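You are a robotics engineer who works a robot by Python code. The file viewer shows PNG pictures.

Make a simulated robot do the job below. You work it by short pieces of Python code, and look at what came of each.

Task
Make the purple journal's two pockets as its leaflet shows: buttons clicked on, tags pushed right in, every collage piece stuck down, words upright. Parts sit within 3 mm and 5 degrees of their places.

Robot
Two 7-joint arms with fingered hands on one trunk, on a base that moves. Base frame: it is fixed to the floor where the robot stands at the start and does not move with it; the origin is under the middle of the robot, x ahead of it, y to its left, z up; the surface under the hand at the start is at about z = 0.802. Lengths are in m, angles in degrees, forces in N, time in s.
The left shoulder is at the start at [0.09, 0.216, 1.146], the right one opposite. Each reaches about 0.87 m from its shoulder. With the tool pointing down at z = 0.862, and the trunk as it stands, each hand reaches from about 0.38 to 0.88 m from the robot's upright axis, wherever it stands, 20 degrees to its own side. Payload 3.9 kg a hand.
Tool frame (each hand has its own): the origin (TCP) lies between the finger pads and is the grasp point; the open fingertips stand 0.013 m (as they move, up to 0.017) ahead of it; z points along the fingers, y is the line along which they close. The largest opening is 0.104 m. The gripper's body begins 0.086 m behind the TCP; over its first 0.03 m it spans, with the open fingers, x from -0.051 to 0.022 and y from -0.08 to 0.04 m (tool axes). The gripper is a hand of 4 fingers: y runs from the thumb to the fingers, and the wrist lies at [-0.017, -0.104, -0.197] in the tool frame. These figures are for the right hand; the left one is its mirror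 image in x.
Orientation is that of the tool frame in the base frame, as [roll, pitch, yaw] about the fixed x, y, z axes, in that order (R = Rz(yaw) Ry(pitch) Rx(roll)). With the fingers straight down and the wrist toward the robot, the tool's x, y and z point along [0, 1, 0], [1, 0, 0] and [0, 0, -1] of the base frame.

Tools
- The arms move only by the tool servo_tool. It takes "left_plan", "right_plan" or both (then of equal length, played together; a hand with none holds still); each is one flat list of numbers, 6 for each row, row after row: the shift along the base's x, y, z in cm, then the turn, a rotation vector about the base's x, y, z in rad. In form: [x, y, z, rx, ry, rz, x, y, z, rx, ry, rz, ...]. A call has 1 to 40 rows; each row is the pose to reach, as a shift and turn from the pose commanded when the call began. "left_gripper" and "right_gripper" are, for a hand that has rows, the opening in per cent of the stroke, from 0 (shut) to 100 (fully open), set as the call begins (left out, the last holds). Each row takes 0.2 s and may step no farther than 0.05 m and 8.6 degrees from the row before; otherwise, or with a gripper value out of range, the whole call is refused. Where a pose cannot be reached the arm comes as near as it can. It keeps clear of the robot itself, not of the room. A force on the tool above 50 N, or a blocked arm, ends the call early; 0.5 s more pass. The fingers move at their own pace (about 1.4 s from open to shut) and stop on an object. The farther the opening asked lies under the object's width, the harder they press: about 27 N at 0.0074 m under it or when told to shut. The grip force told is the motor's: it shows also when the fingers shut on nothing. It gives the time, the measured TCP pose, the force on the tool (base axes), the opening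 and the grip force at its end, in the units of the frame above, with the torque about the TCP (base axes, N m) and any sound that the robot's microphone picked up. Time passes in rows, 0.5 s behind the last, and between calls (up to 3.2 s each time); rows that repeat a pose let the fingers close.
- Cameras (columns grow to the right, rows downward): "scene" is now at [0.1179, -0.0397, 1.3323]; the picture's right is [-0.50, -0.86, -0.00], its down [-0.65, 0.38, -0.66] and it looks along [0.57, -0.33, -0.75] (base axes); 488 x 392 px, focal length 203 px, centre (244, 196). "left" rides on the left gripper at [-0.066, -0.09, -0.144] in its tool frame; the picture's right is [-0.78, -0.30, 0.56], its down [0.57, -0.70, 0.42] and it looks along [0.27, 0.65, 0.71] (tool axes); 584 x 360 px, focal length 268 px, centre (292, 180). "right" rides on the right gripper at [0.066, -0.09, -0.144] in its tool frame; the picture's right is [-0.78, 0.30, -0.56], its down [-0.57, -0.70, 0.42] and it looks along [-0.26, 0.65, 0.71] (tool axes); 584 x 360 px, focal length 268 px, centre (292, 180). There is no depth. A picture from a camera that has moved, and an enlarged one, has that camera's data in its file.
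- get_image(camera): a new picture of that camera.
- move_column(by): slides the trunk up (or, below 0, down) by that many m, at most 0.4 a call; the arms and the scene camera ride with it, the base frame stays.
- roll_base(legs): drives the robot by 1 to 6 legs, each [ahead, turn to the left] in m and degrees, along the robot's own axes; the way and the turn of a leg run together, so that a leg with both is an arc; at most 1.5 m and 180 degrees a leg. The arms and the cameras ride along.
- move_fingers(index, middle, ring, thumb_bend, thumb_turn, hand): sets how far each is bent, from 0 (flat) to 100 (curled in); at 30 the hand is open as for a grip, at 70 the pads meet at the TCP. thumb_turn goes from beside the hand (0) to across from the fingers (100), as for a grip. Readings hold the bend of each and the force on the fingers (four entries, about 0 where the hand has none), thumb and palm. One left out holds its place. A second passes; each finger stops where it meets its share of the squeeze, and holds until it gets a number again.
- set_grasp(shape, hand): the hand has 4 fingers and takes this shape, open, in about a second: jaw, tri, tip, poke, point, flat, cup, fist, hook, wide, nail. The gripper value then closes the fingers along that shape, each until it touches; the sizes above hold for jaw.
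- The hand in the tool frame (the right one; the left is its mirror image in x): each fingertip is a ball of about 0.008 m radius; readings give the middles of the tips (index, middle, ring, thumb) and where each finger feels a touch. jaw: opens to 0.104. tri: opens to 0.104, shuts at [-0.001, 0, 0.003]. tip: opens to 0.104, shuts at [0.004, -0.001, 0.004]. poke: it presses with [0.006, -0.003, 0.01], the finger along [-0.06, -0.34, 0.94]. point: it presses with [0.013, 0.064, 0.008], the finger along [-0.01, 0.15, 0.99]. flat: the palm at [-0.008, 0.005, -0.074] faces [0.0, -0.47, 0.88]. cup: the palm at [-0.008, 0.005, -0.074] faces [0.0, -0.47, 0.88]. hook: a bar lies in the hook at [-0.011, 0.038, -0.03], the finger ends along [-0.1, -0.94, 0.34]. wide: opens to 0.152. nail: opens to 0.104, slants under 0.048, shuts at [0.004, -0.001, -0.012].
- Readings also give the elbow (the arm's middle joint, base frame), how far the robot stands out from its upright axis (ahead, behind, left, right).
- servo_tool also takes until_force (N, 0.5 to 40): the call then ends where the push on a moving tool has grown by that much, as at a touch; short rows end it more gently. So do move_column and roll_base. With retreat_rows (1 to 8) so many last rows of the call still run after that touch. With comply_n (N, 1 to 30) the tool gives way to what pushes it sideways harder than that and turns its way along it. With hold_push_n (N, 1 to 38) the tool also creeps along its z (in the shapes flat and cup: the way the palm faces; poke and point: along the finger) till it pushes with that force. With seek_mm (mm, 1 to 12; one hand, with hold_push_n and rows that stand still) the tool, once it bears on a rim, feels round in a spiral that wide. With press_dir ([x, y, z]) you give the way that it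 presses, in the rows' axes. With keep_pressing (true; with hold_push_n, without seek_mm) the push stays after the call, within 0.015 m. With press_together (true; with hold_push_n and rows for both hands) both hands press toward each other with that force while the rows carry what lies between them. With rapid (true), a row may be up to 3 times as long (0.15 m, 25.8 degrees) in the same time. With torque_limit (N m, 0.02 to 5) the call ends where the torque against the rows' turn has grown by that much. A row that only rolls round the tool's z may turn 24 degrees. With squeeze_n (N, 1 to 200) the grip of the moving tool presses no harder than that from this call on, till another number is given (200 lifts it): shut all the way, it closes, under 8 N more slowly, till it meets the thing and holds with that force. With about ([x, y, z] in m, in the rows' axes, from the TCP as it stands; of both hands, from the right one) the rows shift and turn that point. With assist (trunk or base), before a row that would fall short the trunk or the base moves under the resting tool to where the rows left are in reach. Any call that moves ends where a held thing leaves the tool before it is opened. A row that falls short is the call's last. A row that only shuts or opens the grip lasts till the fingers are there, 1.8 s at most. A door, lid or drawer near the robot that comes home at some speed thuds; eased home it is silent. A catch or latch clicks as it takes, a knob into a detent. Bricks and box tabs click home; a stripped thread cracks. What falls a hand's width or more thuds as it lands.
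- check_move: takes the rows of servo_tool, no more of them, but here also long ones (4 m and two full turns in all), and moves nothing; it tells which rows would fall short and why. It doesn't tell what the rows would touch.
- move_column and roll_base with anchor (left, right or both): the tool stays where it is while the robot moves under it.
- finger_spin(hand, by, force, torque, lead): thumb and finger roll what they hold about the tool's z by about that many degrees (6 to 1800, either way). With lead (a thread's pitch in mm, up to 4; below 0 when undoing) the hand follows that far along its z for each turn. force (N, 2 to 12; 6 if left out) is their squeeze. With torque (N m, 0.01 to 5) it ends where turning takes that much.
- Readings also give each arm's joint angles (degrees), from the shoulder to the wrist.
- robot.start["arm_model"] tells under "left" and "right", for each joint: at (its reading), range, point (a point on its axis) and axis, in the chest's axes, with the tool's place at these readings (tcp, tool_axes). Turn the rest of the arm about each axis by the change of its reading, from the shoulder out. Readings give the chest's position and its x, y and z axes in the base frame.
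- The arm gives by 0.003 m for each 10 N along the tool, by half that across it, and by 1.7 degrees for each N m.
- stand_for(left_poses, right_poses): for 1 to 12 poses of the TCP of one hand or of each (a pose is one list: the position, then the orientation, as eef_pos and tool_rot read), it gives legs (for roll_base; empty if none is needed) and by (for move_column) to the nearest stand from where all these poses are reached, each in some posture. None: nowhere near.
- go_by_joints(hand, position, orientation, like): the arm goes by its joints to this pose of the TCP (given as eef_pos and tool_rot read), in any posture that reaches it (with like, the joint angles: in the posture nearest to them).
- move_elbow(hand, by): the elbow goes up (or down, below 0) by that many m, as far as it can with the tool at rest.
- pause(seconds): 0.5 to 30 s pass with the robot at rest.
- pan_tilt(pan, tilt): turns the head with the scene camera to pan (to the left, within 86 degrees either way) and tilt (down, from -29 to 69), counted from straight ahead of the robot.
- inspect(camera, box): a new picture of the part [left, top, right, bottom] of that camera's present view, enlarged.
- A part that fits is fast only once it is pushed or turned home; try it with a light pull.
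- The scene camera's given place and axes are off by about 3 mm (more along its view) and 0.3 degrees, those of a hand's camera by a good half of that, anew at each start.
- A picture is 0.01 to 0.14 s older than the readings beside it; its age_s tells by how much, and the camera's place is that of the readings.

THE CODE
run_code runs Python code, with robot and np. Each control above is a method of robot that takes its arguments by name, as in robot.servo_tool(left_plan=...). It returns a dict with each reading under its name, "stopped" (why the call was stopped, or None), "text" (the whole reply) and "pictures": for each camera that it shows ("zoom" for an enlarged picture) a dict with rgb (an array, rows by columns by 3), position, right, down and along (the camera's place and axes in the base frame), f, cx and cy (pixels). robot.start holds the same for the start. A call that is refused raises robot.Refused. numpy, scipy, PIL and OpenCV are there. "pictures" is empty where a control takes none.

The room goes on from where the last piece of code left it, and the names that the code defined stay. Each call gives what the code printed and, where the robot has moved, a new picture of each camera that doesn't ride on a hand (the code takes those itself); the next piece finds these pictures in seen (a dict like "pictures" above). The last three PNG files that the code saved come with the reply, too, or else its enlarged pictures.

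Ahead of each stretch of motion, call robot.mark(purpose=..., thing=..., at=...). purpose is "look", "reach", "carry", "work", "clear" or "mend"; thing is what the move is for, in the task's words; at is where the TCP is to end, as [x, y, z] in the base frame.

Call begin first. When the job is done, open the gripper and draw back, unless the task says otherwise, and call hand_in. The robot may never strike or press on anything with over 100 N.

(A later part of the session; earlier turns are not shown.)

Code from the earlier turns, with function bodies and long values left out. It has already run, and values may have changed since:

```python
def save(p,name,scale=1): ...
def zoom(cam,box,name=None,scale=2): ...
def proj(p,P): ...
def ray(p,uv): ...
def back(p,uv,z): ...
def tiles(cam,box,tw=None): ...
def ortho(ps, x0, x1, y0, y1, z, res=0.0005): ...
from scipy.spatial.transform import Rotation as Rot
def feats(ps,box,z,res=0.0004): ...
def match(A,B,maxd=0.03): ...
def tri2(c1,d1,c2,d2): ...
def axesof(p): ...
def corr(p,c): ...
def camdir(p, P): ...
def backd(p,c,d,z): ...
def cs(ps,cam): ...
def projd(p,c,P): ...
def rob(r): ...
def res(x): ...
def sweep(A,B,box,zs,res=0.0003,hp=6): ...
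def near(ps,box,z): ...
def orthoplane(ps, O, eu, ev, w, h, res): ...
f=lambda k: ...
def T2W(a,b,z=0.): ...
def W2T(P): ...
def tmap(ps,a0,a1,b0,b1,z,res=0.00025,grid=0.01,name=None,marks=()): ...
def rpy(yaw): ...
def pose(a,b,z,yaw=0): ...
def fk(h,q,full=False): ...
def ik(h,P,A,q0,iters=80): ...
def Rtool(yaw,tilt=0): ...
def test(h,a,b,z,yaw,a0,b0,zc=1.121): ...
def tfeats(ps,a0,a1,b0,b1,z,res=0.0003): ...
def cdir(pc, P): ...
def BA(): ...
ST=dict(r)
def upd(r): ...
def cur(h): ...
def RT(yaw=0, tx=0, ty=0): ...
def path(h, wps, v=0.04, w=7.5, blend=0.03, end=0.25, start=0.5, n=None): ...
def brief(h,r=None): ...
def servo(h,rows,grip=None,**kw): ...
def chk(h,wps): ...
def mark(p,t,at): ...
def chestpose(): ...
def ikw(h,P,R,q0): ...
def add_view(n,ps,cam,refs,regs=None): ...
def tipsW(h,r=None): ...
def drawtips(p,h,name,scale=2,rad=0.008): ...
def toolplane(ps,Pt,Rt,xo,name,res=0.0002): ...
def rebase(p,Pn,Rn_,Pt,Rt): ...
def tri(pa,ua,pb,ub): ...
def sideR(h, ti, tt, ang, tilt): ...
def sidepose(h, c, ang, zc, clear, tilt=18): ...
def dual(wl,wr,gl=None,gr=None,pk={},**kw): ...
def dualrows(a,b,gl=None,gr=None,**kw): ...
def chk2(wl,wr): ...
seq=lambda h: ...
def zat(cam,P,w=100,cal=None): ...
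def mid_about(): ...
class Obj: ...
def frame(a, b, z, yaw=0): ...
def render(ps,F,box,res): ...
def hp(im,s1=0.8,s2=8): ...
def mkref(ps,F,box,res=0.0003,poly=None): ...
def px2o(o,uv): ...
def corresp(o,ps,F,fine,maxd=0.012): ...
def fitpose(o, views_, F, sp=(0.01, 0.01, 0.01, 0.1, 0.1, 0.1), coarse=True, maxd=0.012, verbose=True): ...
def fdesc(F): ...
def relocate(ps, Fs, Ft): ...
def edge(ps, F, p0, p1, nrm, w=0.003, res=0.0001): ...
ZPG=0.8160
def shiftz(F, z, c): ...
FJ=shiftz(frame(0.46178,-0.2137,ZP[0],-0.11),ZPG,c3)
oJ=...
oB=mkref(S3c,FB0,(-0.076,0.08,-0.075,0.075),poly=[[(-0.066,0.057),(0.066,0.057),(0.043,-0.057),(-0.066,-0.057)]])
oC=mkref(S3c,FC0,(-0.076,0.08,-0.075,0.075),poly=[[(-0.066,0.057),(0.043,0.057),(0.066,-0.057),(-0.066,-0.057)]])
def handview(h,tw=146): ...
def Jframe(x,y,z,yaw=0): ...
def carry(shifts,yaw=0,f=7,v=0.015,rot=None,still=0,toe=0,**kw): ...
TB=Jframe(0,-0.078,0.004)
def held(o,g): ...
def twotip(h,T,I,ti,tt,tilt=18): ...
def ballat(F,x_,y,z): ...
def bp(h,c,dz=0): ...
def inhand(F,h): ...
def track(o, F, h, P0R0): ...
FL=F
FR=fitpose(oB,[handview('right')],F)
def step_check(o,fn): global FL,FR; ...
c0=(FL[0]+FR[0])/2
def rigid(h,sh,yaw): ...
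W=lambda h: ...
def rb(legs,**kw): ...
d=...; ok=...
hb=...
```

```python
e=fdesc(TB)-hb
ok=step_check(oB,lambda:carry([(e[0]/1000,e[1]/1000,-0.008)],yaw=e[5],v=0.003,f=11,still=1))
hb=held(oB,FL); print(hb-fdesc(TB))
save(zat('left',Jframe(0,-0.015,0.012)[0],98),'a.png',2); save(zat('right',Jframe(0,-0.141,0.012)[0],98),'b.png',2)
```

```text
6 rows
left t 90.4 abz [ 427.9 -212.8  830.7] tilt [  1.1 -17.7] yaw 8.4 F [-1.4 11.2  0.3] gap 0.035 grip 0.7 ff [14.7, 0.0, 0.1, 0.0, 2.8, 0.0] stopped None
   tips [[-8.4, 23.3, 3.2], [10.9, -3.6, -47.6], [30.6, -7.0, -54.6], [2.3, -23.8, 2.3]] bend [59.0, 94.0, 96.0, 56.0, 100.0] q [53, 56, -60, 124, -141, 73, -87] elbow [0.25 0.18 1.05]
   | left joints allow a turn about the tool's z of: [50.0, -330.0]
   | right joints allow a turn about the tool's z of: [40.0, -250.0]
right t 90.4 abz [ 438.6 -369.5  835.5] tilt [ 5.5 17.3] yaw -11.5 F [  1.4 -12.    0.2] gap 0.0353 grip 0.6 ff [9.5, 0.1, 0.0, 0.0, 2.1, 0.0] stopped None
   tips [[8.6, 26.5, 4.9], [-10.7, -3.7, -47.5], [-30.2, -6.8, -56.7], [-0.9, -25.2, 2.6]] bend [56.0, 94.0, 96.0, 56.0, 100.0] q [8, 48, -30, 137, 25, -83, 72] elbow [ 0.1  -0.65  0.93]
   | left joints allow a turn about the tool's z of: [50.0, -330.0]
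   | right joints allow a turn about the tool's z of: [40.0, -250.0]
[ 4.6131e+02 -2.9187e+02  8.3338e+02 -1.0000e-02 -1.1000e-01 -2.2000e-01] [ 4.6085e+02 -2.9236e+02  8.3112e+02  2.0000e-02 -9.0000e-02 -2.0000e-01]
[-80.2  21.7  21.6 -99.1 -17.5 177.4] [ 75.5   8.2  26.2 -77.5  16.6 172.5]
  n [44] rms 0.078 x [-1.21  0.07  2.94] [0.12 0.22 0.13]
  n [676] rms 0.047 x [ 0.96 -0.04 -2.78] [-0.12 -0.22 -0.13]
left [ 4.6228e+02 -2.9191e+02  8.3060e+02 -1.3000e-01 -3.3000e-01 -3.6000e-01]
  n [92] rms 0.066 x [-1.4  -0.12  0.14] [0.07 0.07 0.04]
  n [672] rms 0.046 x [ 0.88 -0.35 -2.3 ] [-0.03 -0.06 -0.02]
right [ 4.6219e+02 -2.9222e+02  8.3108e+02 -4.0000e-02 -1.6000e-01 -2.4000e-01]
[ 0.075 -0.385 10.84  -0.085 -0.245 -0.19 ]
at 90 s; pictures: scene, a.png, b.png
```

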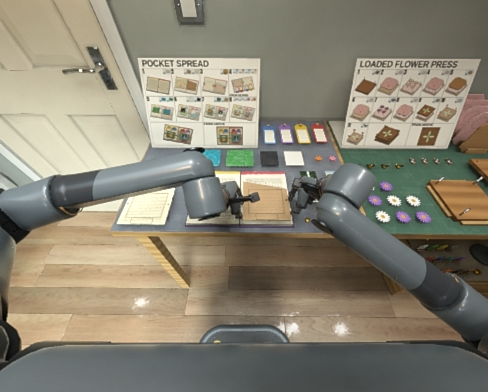

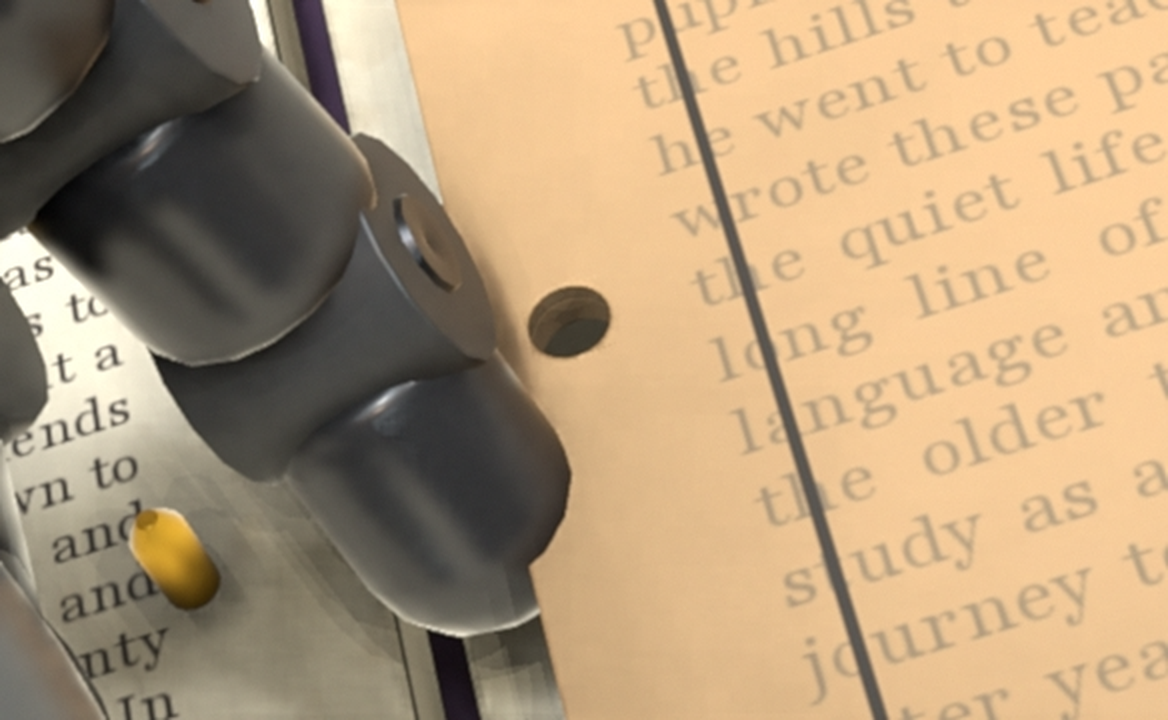

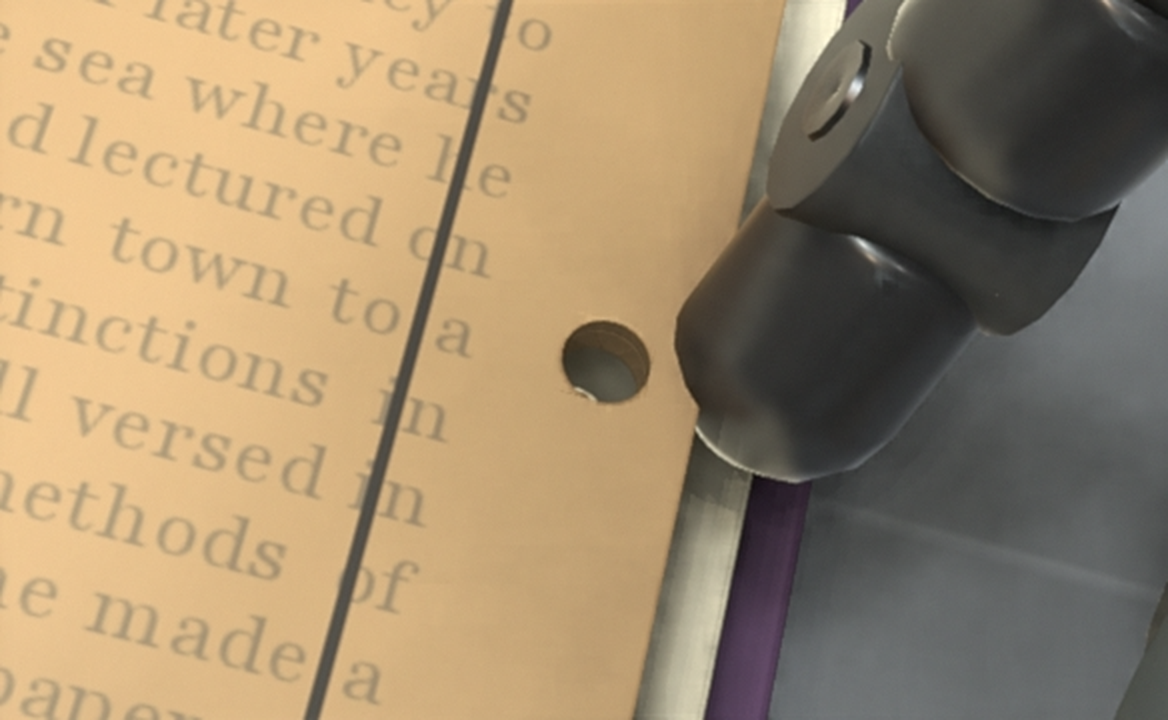

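```python
ok=step_check(oB,lambda:carry([(0,0.0004,-0.0055)],yaw=0.15,v=0.0015,f=10,still=1))
hb=held(oB,FL); print(hb-fdesc(TB))
save(zat('left',Jframe(0,-0.015,0.009)[0],98),'a.png',2); save(zat('right',Jframe(0,-0.141,0.009)[0],98),'b.png',2)
```

```text
7 rows
left t 92.0 abz [ 426.2 -212.3  826.9] tilt [  0.8 -17.9] yaw 8.8 F [-0.6 11.9  5.7] gap 0.035 grip 0.8 ff [14.0, 0.1, 0.0, 0.0, 8.0, 0.0] stopped None
   tips [[-8.4, 23.3, 3.2], [10.9, -3.6, -47.6], [30.6, -7.0, -54.6], [2.3, -23.8, 2.3]] bend [59.0, 94.0, 96.0, 56.0, 100.0] q [52, 56, -61, 124, -142, 73, -86] elbow [0.25 0.18 1.05]
   | left joints allow a turn about the tool's z of: [50.0, -330.0]
   | right joints allow a turn about the tool's z of: [40.0, -250.0]
right t 92.0 abz [ 437.6 -369.6  831. ] tilt [ 5.4 17.4] yaw -11.4 F [  1.9 -10.3   0.3] gap 0.0354 grip 0.6 ff [8.4, 0.0, 0.0, 0.1, 1.9, 0.0] stopped None
   tips [[8.6, 26.5, 4.9], [-10.7, -3.7, -47.5], [-30.2, -6.8, -56.7], [-0.9, -25.2, 2.6]] bend [56.0, 94.0, 96.0, 56.0, 100.0] q [8, 48, -31, 136, 24, -82, 72] elbow [ 0.1  -0.65  0.92]
   | left joints allow a turn about the tool's z of: [50.0, -330.0]
   | right joints allow a turn about the tool's z of: [40.0, -250.0]
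[ 4.6124e+02 -2.9098e+02  8.2830e+02  5.4000e-01 -2.4000e-01 -1.3000e-01] [ 4.6158e+02 -2.9254e+02  8.2697e+02  6.3000e-01 -2.3000e-01 -2.9000e-01]
[-79.7  23.   23.2 -99.4 -18.3 177.4] [ 75.9  10.   25.9 -77.7  16.  172.6]
  n [53] rms 0.049 x [-0.4   0.43  0.99] [-0.04 -0.06 -0.02]
  n [673] rms 0.045 x [ 0.43 -0.44 -1.03] [0.03 0.06 0.02]
left [ 4.6167e+02 -2.9141e+02  8.2726e+02  5.8000e-01 -1.8000e-01 -1.1000e-01]
  n [94] rms 0.045 x [ 0.07 -1.12 -0.13] [ 0.13  0.04 -0.07]
  n [672] rms 0.048 x [ 0.36 -0.42 -1.03] [-0.04 -0.03 -0.08]
right [ 4.6160e+02 -2.9139e+02  8.2727e+02  5.0000e-01 -2.7000e-01 -2.1000e-01]
[-0.525  0.28   7.265  0.54  -0.225 -0.05 ]
at 92 s; pictures: scene, a.png, b.png
```

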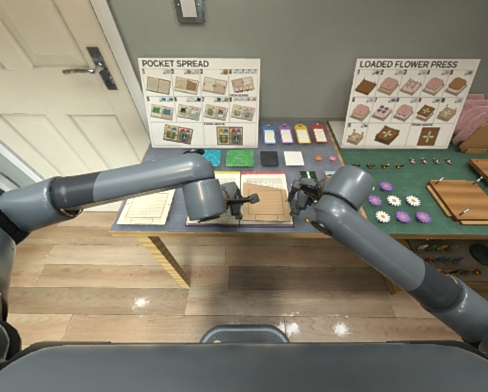

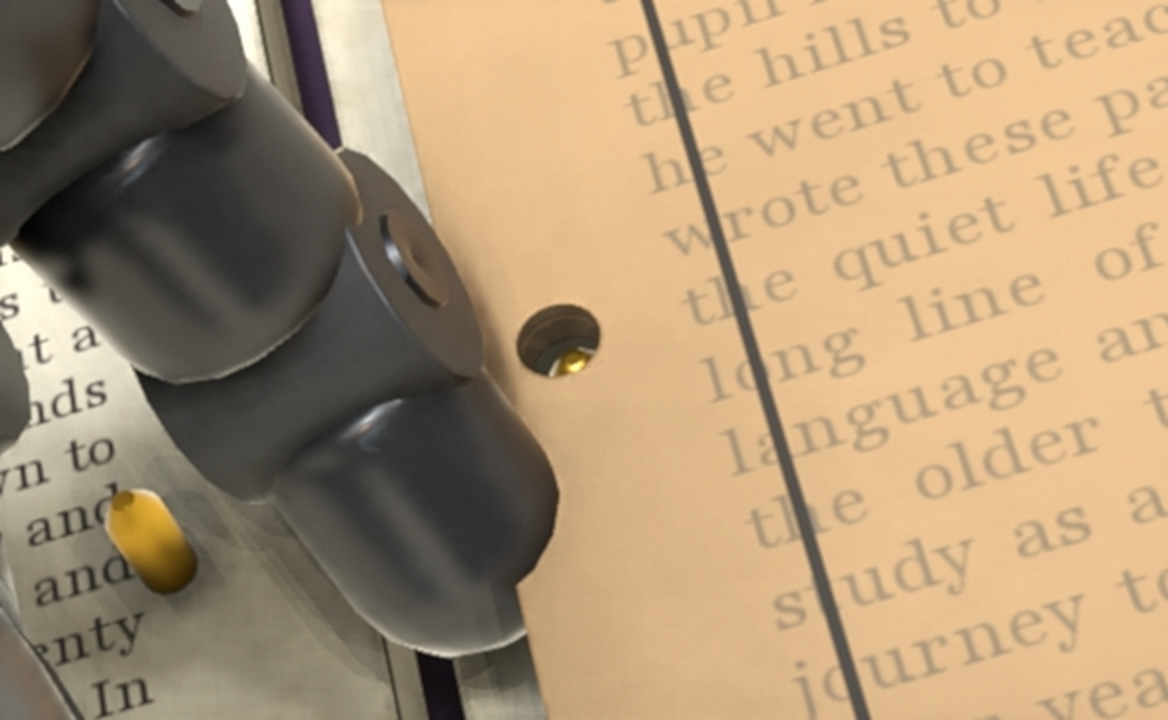

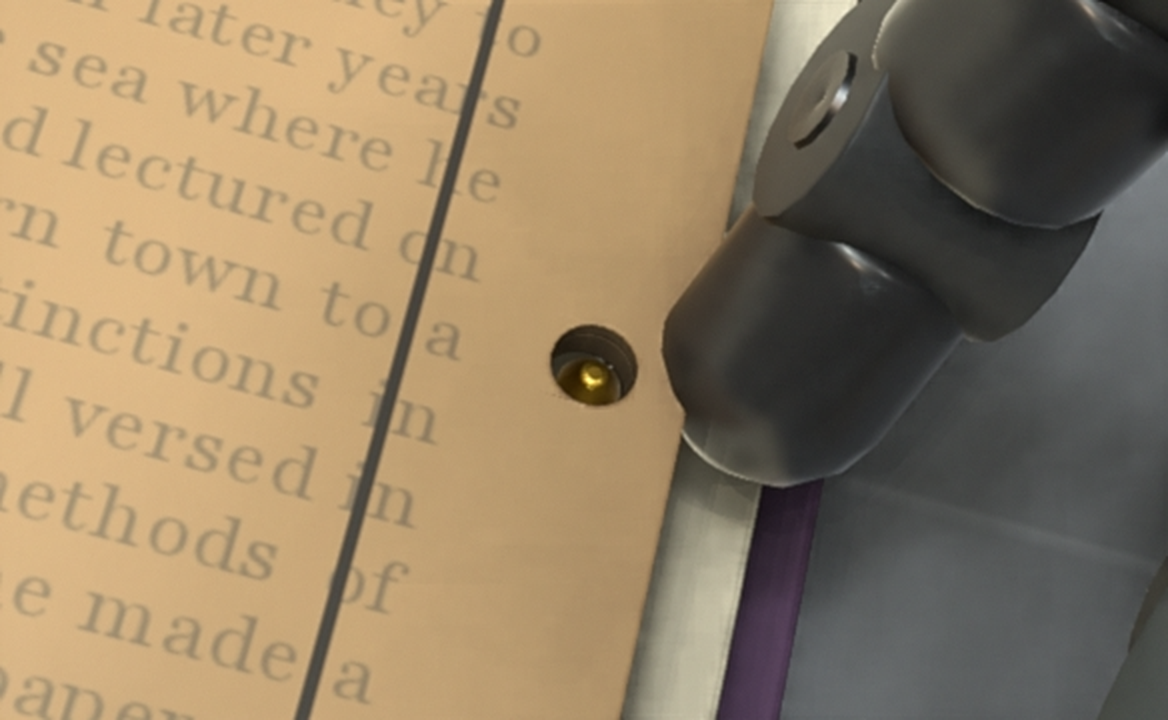

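```python
k=np.minimum(1,np.arange(1,7)/3)[:,None]
a=k*np.r_[T2W(0.03,0,0.06),0,0,0]; b=k*np.r_[T2W(0.03,0,-0.2),0,0,0]
r=dualrows(a,b,hold_push_n=5,press_together=True)
save(zat('left',Jframe(0,-0.015,0.009)[0],98),'a.png',2)
vr=handview('right'); Fj=fitpose(oJ,[vr],FJ,sp=(.002,.002,.002,.004,.004,.004)); F=fitpose(oB,[relocate(vr,Fj,FJ)],FR); e=fdesc(F)-fdesc(TB); print(e)
if np.hypot(e[0],e[1])<1.0:
    mark('clear','brown pocket',cur('right')[0]+T2W(0,-0.005,0))
    k=np.array([0.12,0.25,0.4,0.55,0.75,1])[:,None]
    r=dualrows(k*np.r_[T2W(0,0.45,0.03),0,0,0],k*np.r_[T2W(0,-0.45,0),0,0,0])
    vr=handview('right'); Fj=fitpose(oJ,[vr],FJ,sp=(.002,.002,.002,.004,.004,.004)); F=fitpose(oB,[relocate(vr,Fj,FJ)],TB); print(fdesc(F)-fdesc(TB))
save(zat('left',Jframe(0,-0.015,0.006)[0],98),'b.png',2); save(zat('right',Jframe(0,-0.141,0.006)[0],98),'c.png',2)
```

```text
left t 93.4 abz [ 427.1 -211.4  828. ] tilt [  0.9 -18.1] yaw 8.5 F [-0.9  4.5  2.7] gap 0.035 grip 0.2 ff [10.3, 0.0, 0.0, 0.0, 4.0, 0.0] stopped None
   tips [[-8.4, 23.3, 3.2], [10.9, -3.6, -47.6], [30.6, -7.0, -54.6], [1.0, -24.0, 2.0]] bend [59.0, 94.0, 96.0, 56.0, 100.0] q [52, 56, -61, 124, -142, 72, -86] elbow [0.25 0.19 1.05]
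   | left joints allow a turn about the tool's z of: [50.0, -330.0]
   | right joints allow a turn about the tool's z of: [40.0, -250.0]
right t 93.4 abz [ 437.6 -368.8  830. ] tilt [ 5.2 17.4] yaw -11.1 F [ 0.8 -4.1  1.8] gap 0.0354 grip 0.2 ff [5.9, 0.0, 0.1, 0.1, 0.7, 0.1] stopped None
   tips [[8.7, 24.6, 4.2], [-10.7, -3.7, -47.5], [-30.2, -6.8, -56.7], [-0.6, -26.0, 2.1]] bend [56.0, 94.0, 96.0, 56.0, 100.0] q [7, 48, -31, 136, 24, -82, 72] elbow [ 0.1  -0.66  0.92]
   | left joints allow a turn about the tool's z of: [50.0, -330.0]
   | right joints allow a turn about the tool's z of: [40.0, -250.0]
  n [97] rms 0.044 x [-2.9  -0.64  1.4 ] [0.01 0.02 0.03]
  n [672] rms 0.045 x [-0.11  1.35 -0.29] [0.38 0.06 0.23]
[-0.68  0.5   6.69  1.01 -0.17  0.05]
left t 95.1 abz [ 426.8 -208.5  827.1] tilt [  0.9 -18.2] yaw 8.4 F [ 0.2 -0.9  1.6] gap 0.0359 grip 0.9 ff [1.1, 0.1, 0.0, 0.0, 1.4, 0.0] stopped None
   tips [[-8.6, 24.5, 3.5], [10.9, -3.6, -47.6], [30.6, -7.0, -54.6], [-1.0, -25.0, 1.9]] bend [58.0, 94.0, 96.0, 56.0, 100.0] q [52, 57, -61, 124, -142, 72, -86] elbow [0.25 0.19 1.05]
   | left joints allow a turn about the tool's z of: [50.0, -330.0]
   | right joints allow a turn about the tool's z of: [40.0, -250.0]
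right t 95.1 abz [ 437.8 -373.1  829.2] tilt [ 5.3 17.5] yaw -10.8 F [ 0.3 -0.1  1.1] gap 0.0356 grip 0.1 ff [1.9, 0.0, 0.0, 0.0, 0.0, 0.0] stopped None
   tips [[8.3, 23.4, 4.5], [-11.3, -3.1, -46.4], [-29.7, -6.8, -54.3], [-0.3, -25.9, 3.0]] bend [57.0, 93.0, 95.0, 56.0, 100.0] q [7, 48, -30, 136, 25, -81, 71] elbow [ 0.1  -0.66  0.92]
   | left joints allow a turn about the tool's z of: [50.0, -330.0]
   | right joints allow a turn about the tool's z of: [40.0, -250.0]
  n [107] rms 0.046 x [-1.03  0.29  0.3 ] [0.06 0.01 0.02]
  n [664] rms 0.048 x [ 0.14 -0.41  0.02] [-0.01 -0.19  0.22]
[ 0.15 -0.41  0.02 -0.01 -0.19  0.22]
at 95 s; pictures: scene, a.png, b.png, c.png
```

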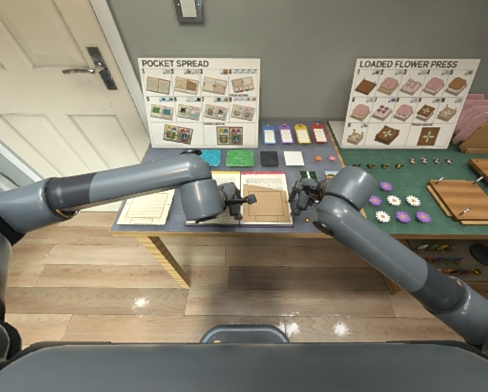

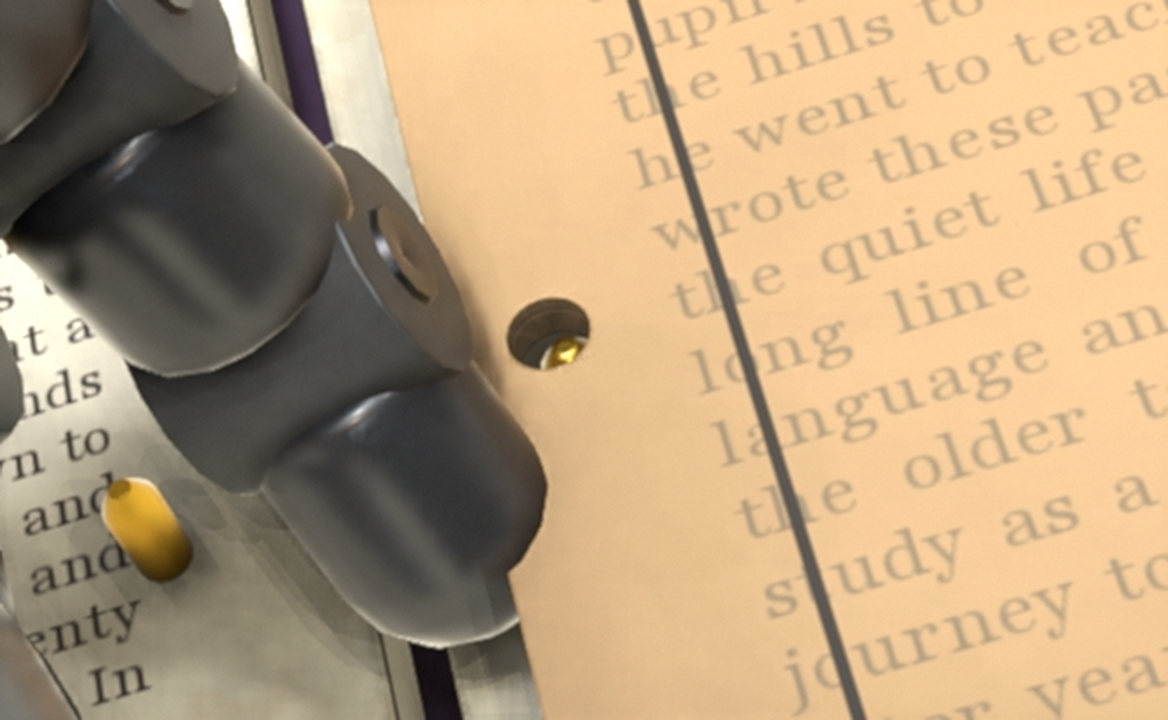

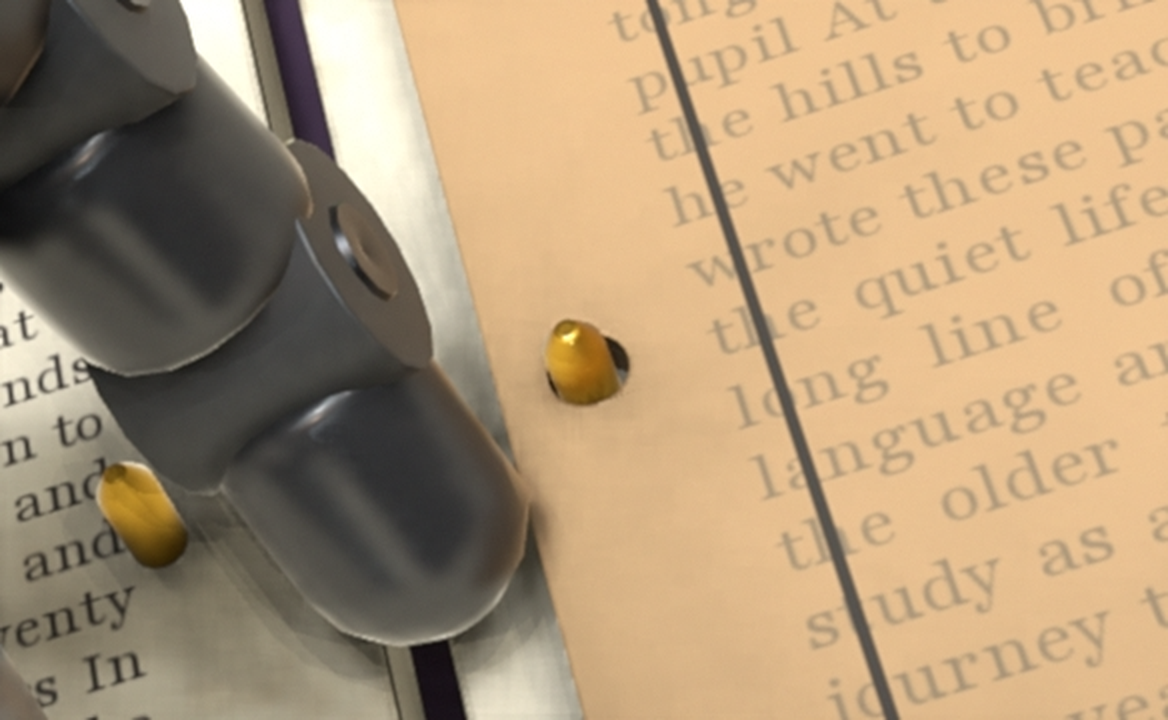

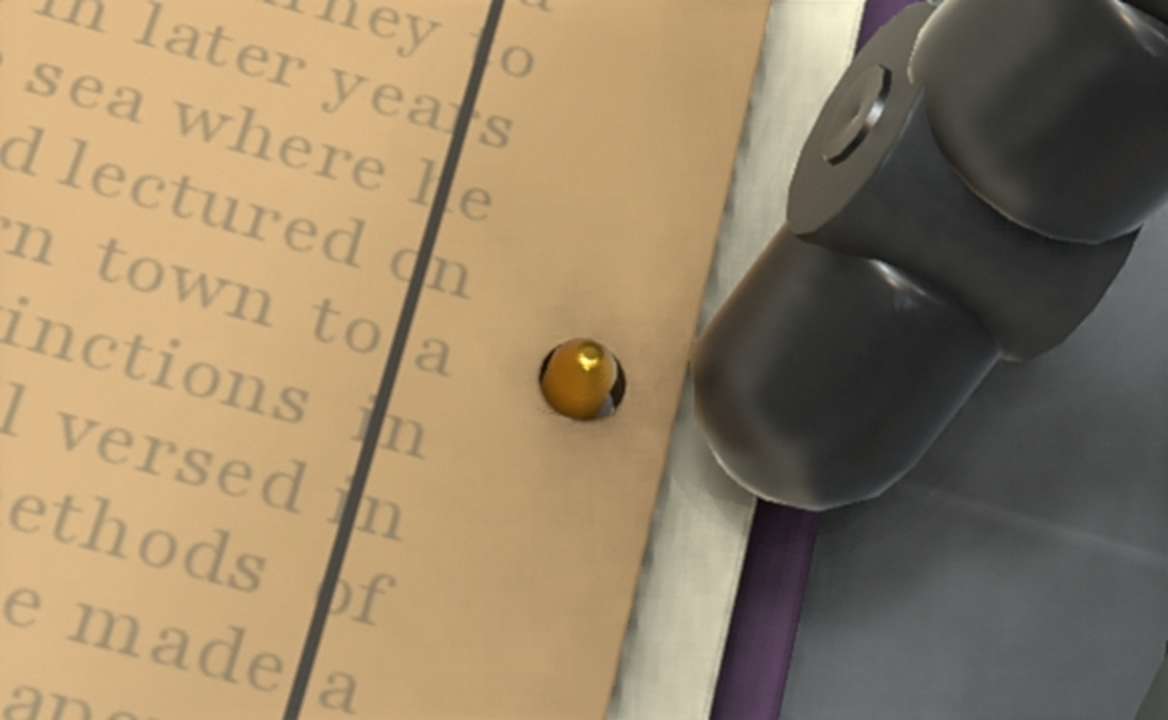

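```python
for h in('left','right'): print(np.round(W2T(tipsW(h))[[0,3]]*1000,1))
FB=F
FCg=frame(0.4550,0.0697,ZPG,-0.6)
TIP={'left':(np.array([-0.0098,0.0335,0.0043]),np.array([0.0002,-0.0358,0.0027])),'right':(np.array([0.0098,0.0335,0.0043]),np.array([-0.0002,-0.0358,0.0027]))}
def cp(h,F,c,dz=0,toe=0.0005):
    s=1 if h=='left' else -1
    return twotip(h,ballat(F,-0.042,s*(0.077+c+toe),F[0][2]+0.001+dz),ballat(F,0.027,s*(0.077+c-toe),F[0][2]-0.0005+dz),*TIP[h])
Pl,Rl=cur('left'); Pr,Rr=cur('right')
mark('reach','cream pocket',cp('right',FCg,0.005,0.022)[0])
dual([(Pl+T2W(0,0.002,0.04),None),cp('left',FCg,0.008,0.05),cp('left',FCg,0.005,0.022)],[(Pr+T2W(0,-0.002,0.04),None),cp('right',FCg,0.008,0.05),cp('right',FCg,0.005,0.022)],gl=None,gr=None,pk=dict(v=0.035,blend=0.02,start=0.3))
vl,vr=handview('left'),handview('right')
Fs=[fitpose(oC,[v],FCg) for v in(vl,vr)]
for F in Fs: print(fdesc(F))
save(robot.get_image(camera='left')['pictures']['left'],'a.png',2)
save(robot.get_image(camera='right')['pictures']['right'],'b.png',2)
```

```text
[[ 452.3 -214.2  825.5]
 [ 402.2 -213.6  826.6]]
[[ 462.  -367.9  824.6]
 [ 412.2 -368.1  829.3]]
left t 99.3 abz [448.6 158.8 838.3] tilt [  1.6 -17.8] yaw 6.7 F [ 0.7 -0.1  0.2] gap 0.0363 grip 0.0 ff [0.0, 0.1, 0.1, 0.0, 0.1, 0.0] stopped None
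   tips [[-9.1, 25.0, 4.4], [11.6, -3.5, -45.8], [30.2, -7.1, -55.0], [-0.3, -28.2, 2.9]] bend [57.0, 93.0, 95.0, 57.0, 100.0] q [-18, 77, 9, 102, -92, 47, -169] elbow [0.01 0.28 1.06]
   | left joints allow a turn about the tool's z of: [0.0, -350.0]
   | right joints allow a turn about the tool's z of: [40.0, -90.0]
right t 99.3 abz [446.6 -16.5 840.7] tilt [ 1.4 17.8] yaw -8.5 F [ 0.2  0.1 -0.3] gap 0.0364 grip 0.0 ff [0.0, 0.0, 0.0, 0.0, 0.0, 0.0] stopped None
   tips [[9.1, 24.6, 4.5], [-11.3, -3.1, -46.4], [-29.7, -6.8, -54.3], [0.0, -26.5, 3.4]] bend [56.0, 93.0, 95.0, 55.0, 100.0] q [55, 6, -71, 97, 17, -89, 105] elbow [ 0.29 -0.42  0.96]
   | left joints allow a turn about the tool's z of: [0.0, -350.0]
   | right joints allow a turn about the tool's z of: [40.0, -90.0]
  n [852] rms 0.032 x [-0.34  0.69  1.24] [-0.1   0.03 -0.27]
  n [851] rms 0.029 x [-0.78 -0.98  0.29] [ 0.   -0.04 -0.26]
[ 4.5467e+02  7.0400e+01  8.1724e+02 -1.0000e-01  3.0000e-02 -8.7000e-01]
[ 4.5421e+02  6.8720e+01  8.1629e+02  0.0000e+00 -4.0000e-02 -8.6000e-01]
at 99 s; pictures: scene, a.png, b.png
```

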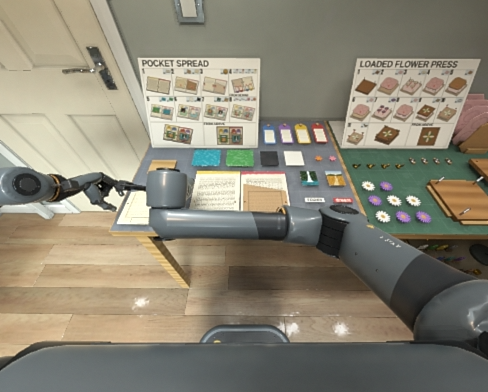

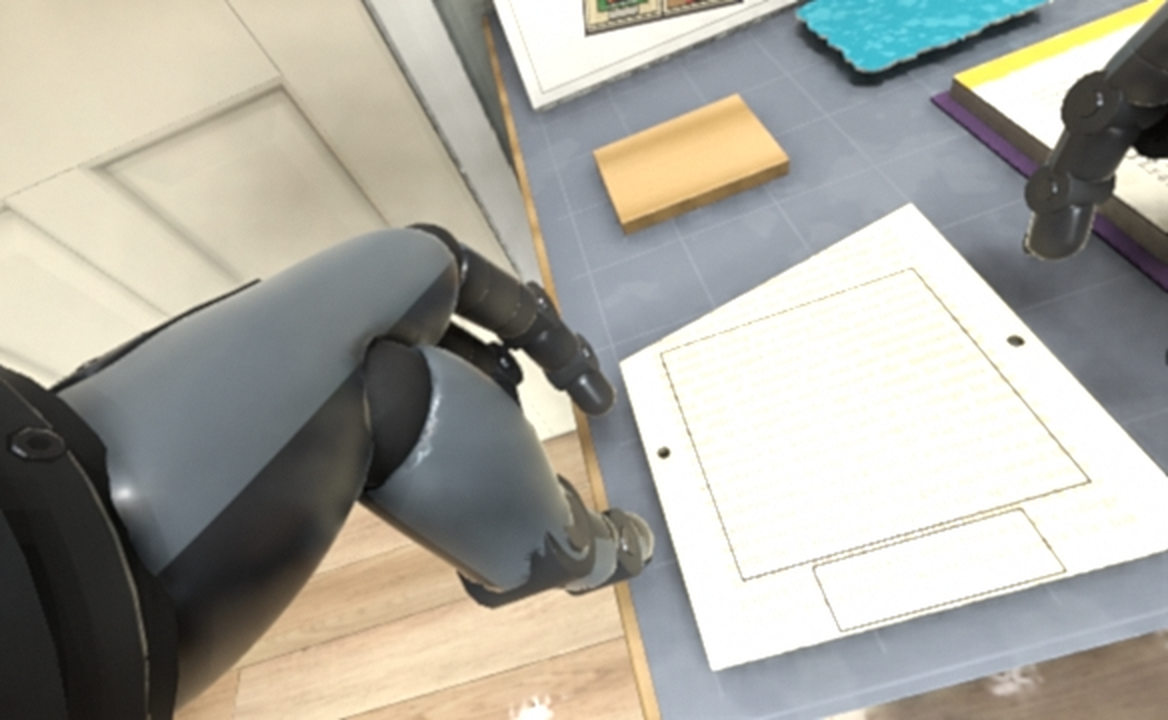

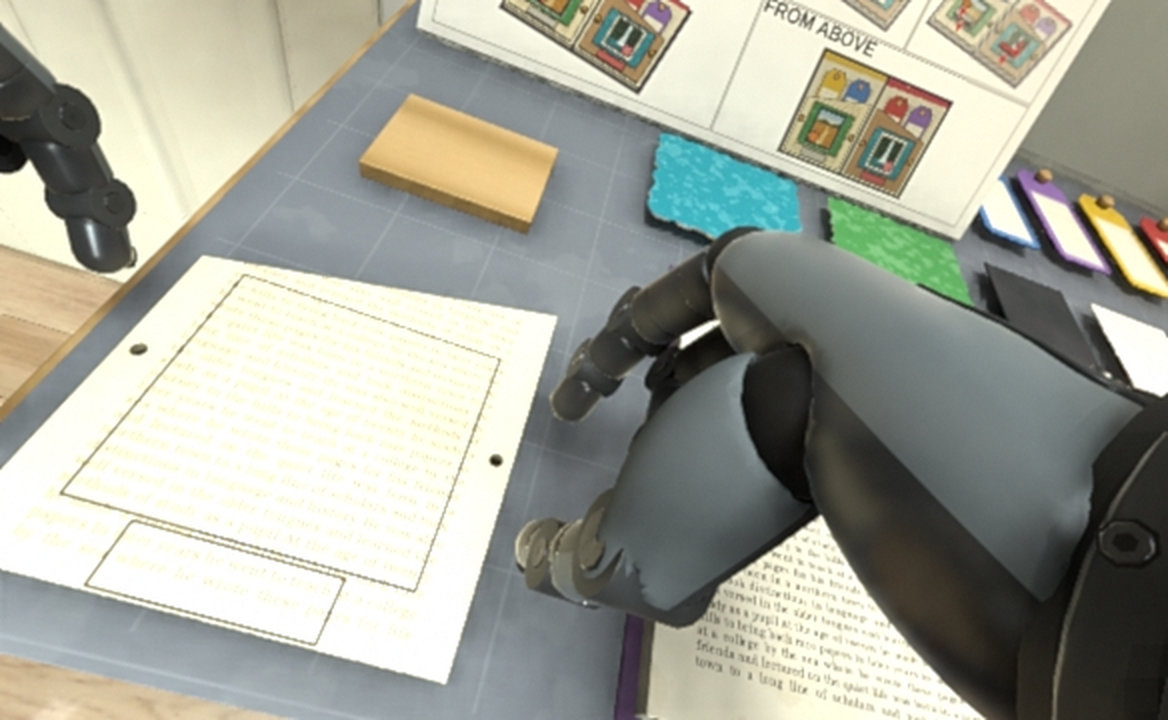

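```python
r=upd(robot.move_elbow(hand='left',by=0.09)); brief('left',r)
FCl,FCr=Fs
mark('reach','cream pocket',cp('right',FCr,0.003)[0])
dual([cp('left',FCl,0.003)],[cp('right',FCr,0.003)],gl=52,gr=52,pk=dict(v=0.006,end=0.2))
for h in('left','right'): print(np.round(W2T(tipsW(h))[[0,3]]*1000,1))
drawtips(zat('left',tipsW('right')[[0,3]].mean(0),230),'right','a.png')
drawtips(zat('right',tipsW('left')[[0,3]].mean(0),230),'left','b.png')
```

```text
left t 100.4 abz [449.  158.5 839. ] tilt [  1.5 -17.7] yaw 7.0 F [-0.9 -0.2  0. ] gap 0.0363 grip 0.0 ff [0.0, 0.1, 0.0, 0.0, 0.1, 0.0] stopped None
   tips [[-9.1, 25.0, 4.4], [11.6, -3.5, -45.8], [30.2, -7.1, -55.0], [-0.3, -28.2, 2.9]] bend [57.0, 93.0, 95.0, 57.0, 100.0] q [-23, 97, -1, 102, -73, 29, -172] elbow [0.03 0.28 1.15]
left t 101.8 abz [449.2 156.2 820.1] tilt [  1.5 -17.7] yaw 6.8 F [ 0.6 -0.4  0. ] gap 0.0531 grip 0.0 ff [0.0, 0.0, 0.0, 0.0, 0.0, 0.1] stopped None
   tips [[-9.5, 34.5, 4.2], [11.6, -3.5, -45.8], [30.2, -7.1, -55.0], [0.3, -36.2, 2.7]] bend [50.0, 93.0, 95.0, 51.0, 100.0] q [-18, 94, -7, 101, -76, 28, -172] elbow [0.03 0.28 1.14]
   | left joints allow a turn about the tool's z of: [0.0, 0.0]
   | right joints allow a turn about the tool's z of: [40.0, -180.0]
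right t 101.8 abz [446.  -17.4 819.8] tilt [ 0.9 17.9] yaw -8.4 F [-0.1  0.3  0.7] gap 0.0529 grip 0.0 ff [0.1, 0.1, 0.0, 0.1, 0.0, 0.1] stopped None
   tips [[10.1, 33.9, 4.0], [-11.3, -3.1, -46.4], [-29.7, -6.8, -54.3], [0.1, -36.0, 2.9]] bend [50.0, 93.0, 95.0, 50.0, 100.0] q [53, 6, -74, 95, 15, -87, 106] elbow [ 0.29 -0.42  0.95]
   | left joints allow a turn about the tool's z of: [0.0, 0.0]
   | right joints allow a turn about the tool's z of: [40.0, -180.0]
[[484.6 149.8 817.5]
 [413.2 151.5 819. ]]
[[481.  -11.5 817.8]
 [410.4 -11.3 818.4]]
at 102 s; pictures: scene, a.png, b.png
```

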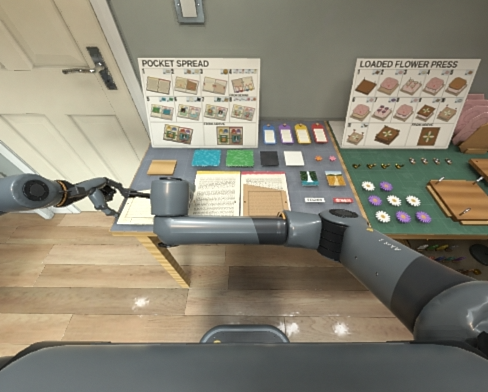

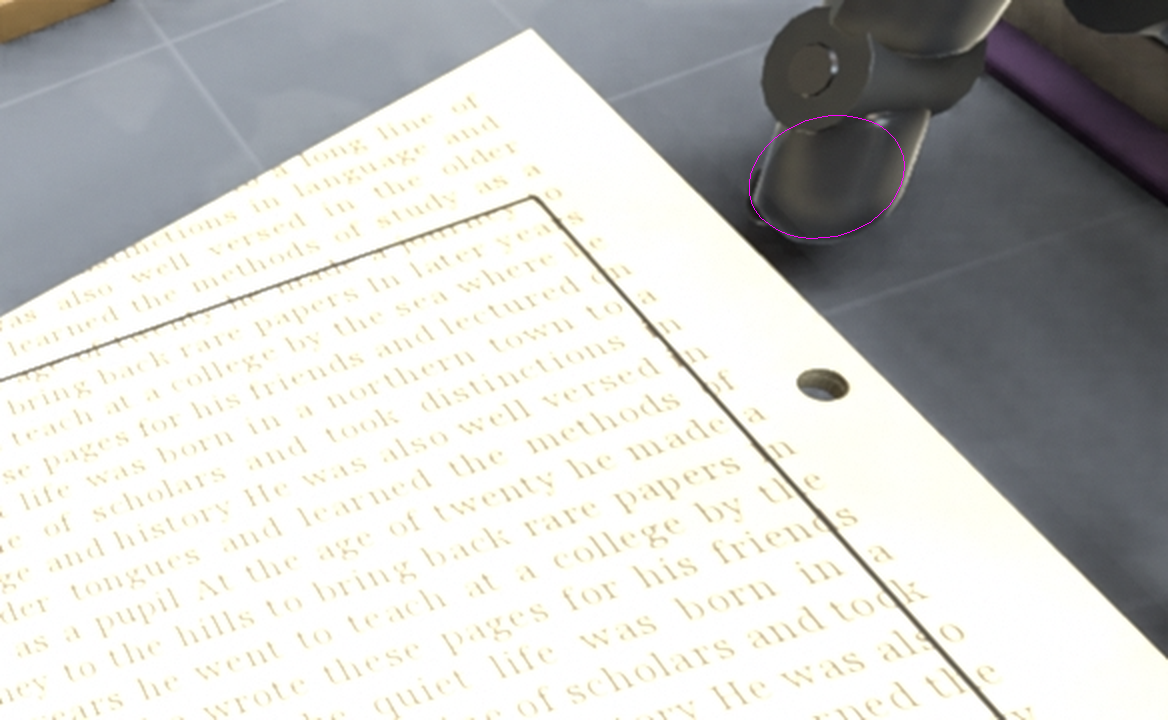

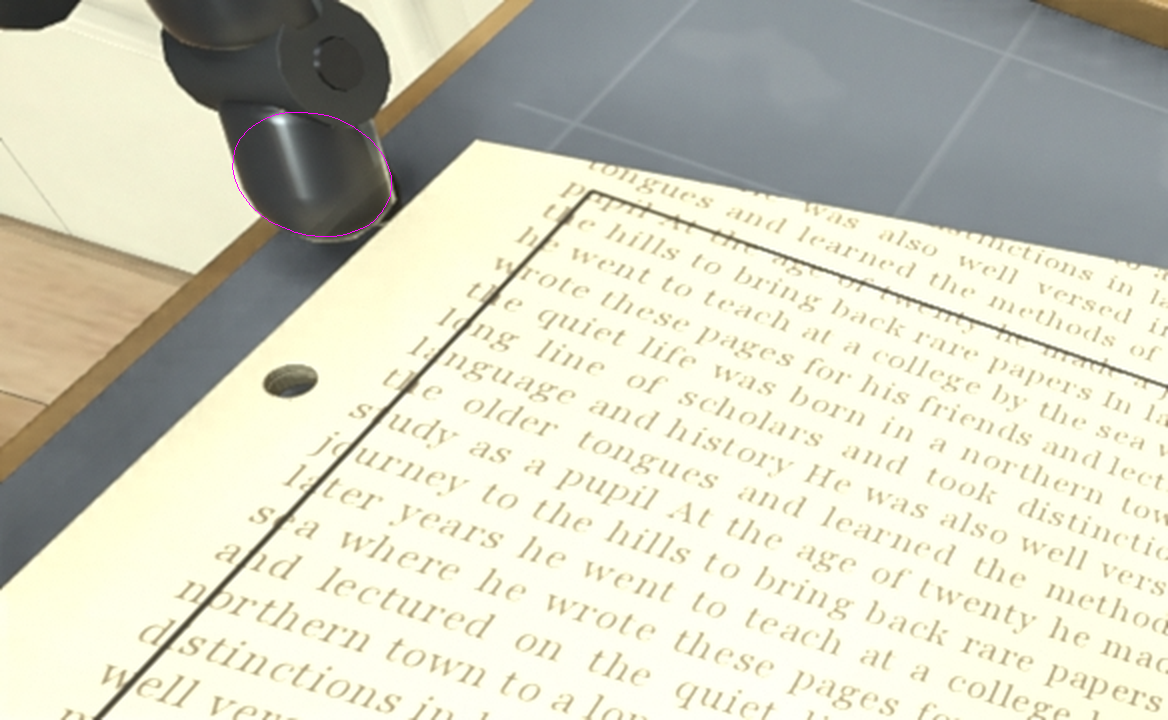

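```python
def follow(h,Ps,Rs,q):
    c,A=chestpose(); q=np.array(q,float); out=[]
    for P,R in zip(Ps,Rs):
        Pt=A.T@(P-c); At=A.T@R.as_matrix()
        for k in range(6):
            p,a,pts,axs=fk(h,q,True); e=np.r_[Pt-p,0.3*Rot.from_matrix(At@a.T).as_rotvec()]
            J=np.vstack([np.cross(axs,p-pts).T,0.3*axs.T]); q=q+np.degrees(np.linalg.pinv(J)@e)
        out.append(q.copy())
    return np.array(out)
P,R=cur('left'); Ps=[P+T2W(0,0,z) for z in(0,0.01,0.02)]+[P+T2W(0.007*t,-0.205*t,0.022) for t in np.linspace(0.1,1,10)]
print(np.round(follow('left',Ps,[R]*len(Ps),ST['left_joint angles'])))
Pl,Rl=cur('left');Pr,Rr=cur('right')
w=lambda P:[(P+T2W(0,0,0.022),None),(P+T2W(0.003,-0.1,0.022),None),(P+T2W(0.007,-0.205,0.022),None),(P+T2W(0.007,-0.205,0.008),None)]
chk2(w(Pl+T2W(0,-0.005)),w(Pr+T2W(0,0.005)))
```

```text
[[ -17.   94.   -8.  101.  -76.   29. -171.]
 [ -19.   96.   -5.  102.  -75.   29. -172.]
 [ -22.   97.   -2.  102.  -73.   29. -172.]
 [ -18.   99.   -6.  105.  -76.   27. -166.]
 [ -11.  100.  -12.  108.  -81.   27. -158.]
 [  -5.   99.  -16.  110.  -88.   29. -150.]
 [  -0.   97.  -18.  112.  -95.   33. -143.]
 [   4.   94.  -20.  114. -102.   36. -138.]
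 [   7.   91.  -21.  116. -107.   40. -133.]
 [  11.   87.  -23.  118. -112.   44. -129.]
 [  14.   84.  -24.  119. -116.   48. -125.]
 [  17.   80.  -26.  120. -120.   52. -122.]
 [  20.   76.  -27.  121. -123.   56. -119.]]
every row is in reach
left fingertips at the last pose, as now bent (base frame): [[0.478, -0.129, 0.825], [0.442, -0.092, 0.868], [0.44, -0.072, 0.87], [0.408, -0.117, 0.826]]
right fingertips at the last pose, as now bent (base frame): [[0.453, -0.277, 0.825], [0.409, -0.301, 0.868], [0.4, -0.32, 0.87], [0.383, -0.267, 0.826]]
at 102 s; pictures: scene
```

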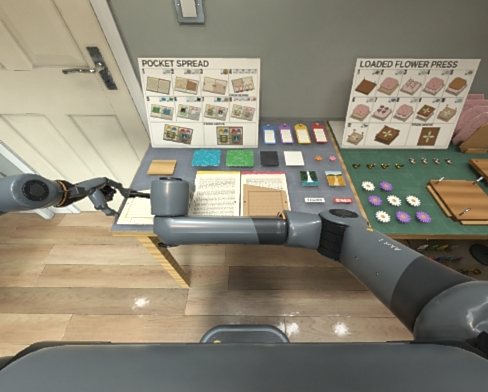

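```python
k=np.minimum(1,np.arange(1,10)/2)[:,None]
a=k*np.r_[0,0,-0.07,0,0,0]; b=k*np.r_[0,0,-0.15,0,0,0]
r=dualrows(a,b,hold_push_n=11,press_together=True)
for h in('left','right'): print(np.round(W2T(tipsW(h))[[0,3]]*1000,1))
FL=fitpose(oC,[handview('left')],FCl); FR=fitpose(oC,[handview('right')],FCr); print(fdesc(FL),fdesc(FR)); print(inhand(FL,'left'),inhand(FR,'right'))
TC=Jframe(0,0.078,0.004)
mark('carry','cream pocket',cur('right')[0]+T2W(0.007,-0.205,0.012))
if min(r['left_finger forces'][0],r['left_finger forces'][4],r['right_finger forces'][0],r['right_finger forces'][4])>1.5:
    ok=step_check(oC,lambda:carry([(0,-0.004,0.008),(0,-0.03,0.024)],v=0.004,f=11))
drawtips(zat('left',tipsW('right')[[0,3]].mean(0),230),'right','a.png')
drawtips(zat('right',tipsW('left')[[0,3]].mean(0),230),'left','b.png')
```

```text
left t 104.1 abz [448.8 149.6 819. ] tilt [  1.4 -17.4] yaw 7.6 F [0.9 9.8 1.1] gap 0.0482 grip 0.8 ff [9.1, 0.0, 0.0, 0.1, 2.1, 0.0] stopped None
   tips [[-10.2, 32.5, 4.0], [11.4, -3.1, -51.4], [29.3, -7.1, -58.8], [0.9, -31.5, 3.4]] bend [51.0, 96.0, 98.0, 52.0, 100.0] q [-16, 95, -9, 102, -78, 28, -167] elbow [0.04 0.28 1.14]
   | left joints allow a turn about the tool's z of: [0.0, 0.0]
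   | right joints allow a turn about the tool's z of: [40.0, -170.0]
right t 104.1 abz [446.6 -10.5 817.8] tilt [ 0.9 17.5] yaw -8.7 F [ -1.6 -11.3   0.9] gap 0.0546 grip 0.0 ff [6.9, 0.0, 0.0, 0.0, 4.9, 0.0] stopped None
   tips [[10.0, 33.5, 3.5], [-11.3, -3.1, -46.4], [-29.7, -6.8, -54.3], [-0.7, -36.3, 3.1]] bend [50.0, 93.0, 95.0, 49.0, 100.0] q [54, 5, -74, 93, 15, -87, 107] elbow [ 0.28 -0.41  0.95]
   | left joints allow a turn about the tool's z of: [0.0, 0.0]
   | right joints allow a turn about the tool's z of: [40.0, -170.0]
[[482.4 142.8 816.8]
 [417.5 145.4 816.9]]
[[481.3  -4.9 816.2]
 [410.7  -4.9 816. ]]
  n [850] rms 0.035 x [-0.4  -2.72 -0.56] [0.41 0.08 0.02]
  n [848] rms 0.028 x [ 0.71 -0.16  0.94] [0.2  0.16 0.02]
[ 4.5423e+02  6.7680e+01  8.1668e+02  3.1000e-01  1.0000e-01 -8.6000e-01] [ 4.5492e+02  6.8550e+01  8.1724e+02  2.0000e-01  1.2000e-01 -8.5000e-01]
[-77.4  -5.   26.8 -98.9 -17.6 177.5] [ 75.5  -3.3  24.4 -81.8  17.2 177.9]
12 rows
left t 107.0 abz [448.3 121.3 842.3] tilt [  1.5 -17.5] yaw 7.5 F [ 2.  11.1 -0.3] gap 0.0512 grip 0.2 ff [8.8, 0.1, 0.0, 0.1, 2.5, 0.1] stopped None
   tips [[-10.0, 33.9, 3.9], [11.0, -4.0, -46.9], [30.4, -6.9, -55.1], [1.4, -32.3, 3.6]] bend [50.0, 94.0, 96.0, 51.0, 100.0] q [-15, 101, -8, 107, -81, 27, -158] elbow [0.04 0.28 1.17]
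   | left joints allow a turn about the tool's z of: [0.0, -340.0]
   | right joints allow a turn about the tool's z of: [80.0, -90.0]
right t 107.0 abz [446.6 -39.5 841.2] tilt [ 0.8 17.5] yaw -8.6 F [ -1.9 -10.9   0. ] gap 0.0535 grip 0.0 ff [6.0, 0.0, 0.0, 0.0, 5.3, 0.0] stopped None
   tips [[9.7, 33.6, 3.5], [-11.3, -3.1, -46.4], [-29.7, -6.8, -54.3], [-0.4, -35.3, 1.9]] bend [50.0, 93.0, 95.0, 50.0, 100.0] q [52, 10, -71, 101, 15, -90, 104] elbow [ 0.29 -0.44  0.95]
   | left joints allow a turn about the tool's z of: [0.0, -340.0]
   | right joints allow a turn about the tool's z of: [80.0, -90.0]
[ 4.5647e+02  3.9950e+01  8.4058e+02  1.1000e-01 -4.3000e-01 -1.4100e+00] [ 4.5402e+02  3.8350e+01  8.3899e+02  7.0000e-02 -4.3000e-01 -1.4300e+00]
[-77.5  -2.   26.1 -99.5 -17.3 176.8] [ 73.9  -3.9  25.6 -82.3  17.3 177.4]
at 107 s; pictures: scene, a.png, b.png
```

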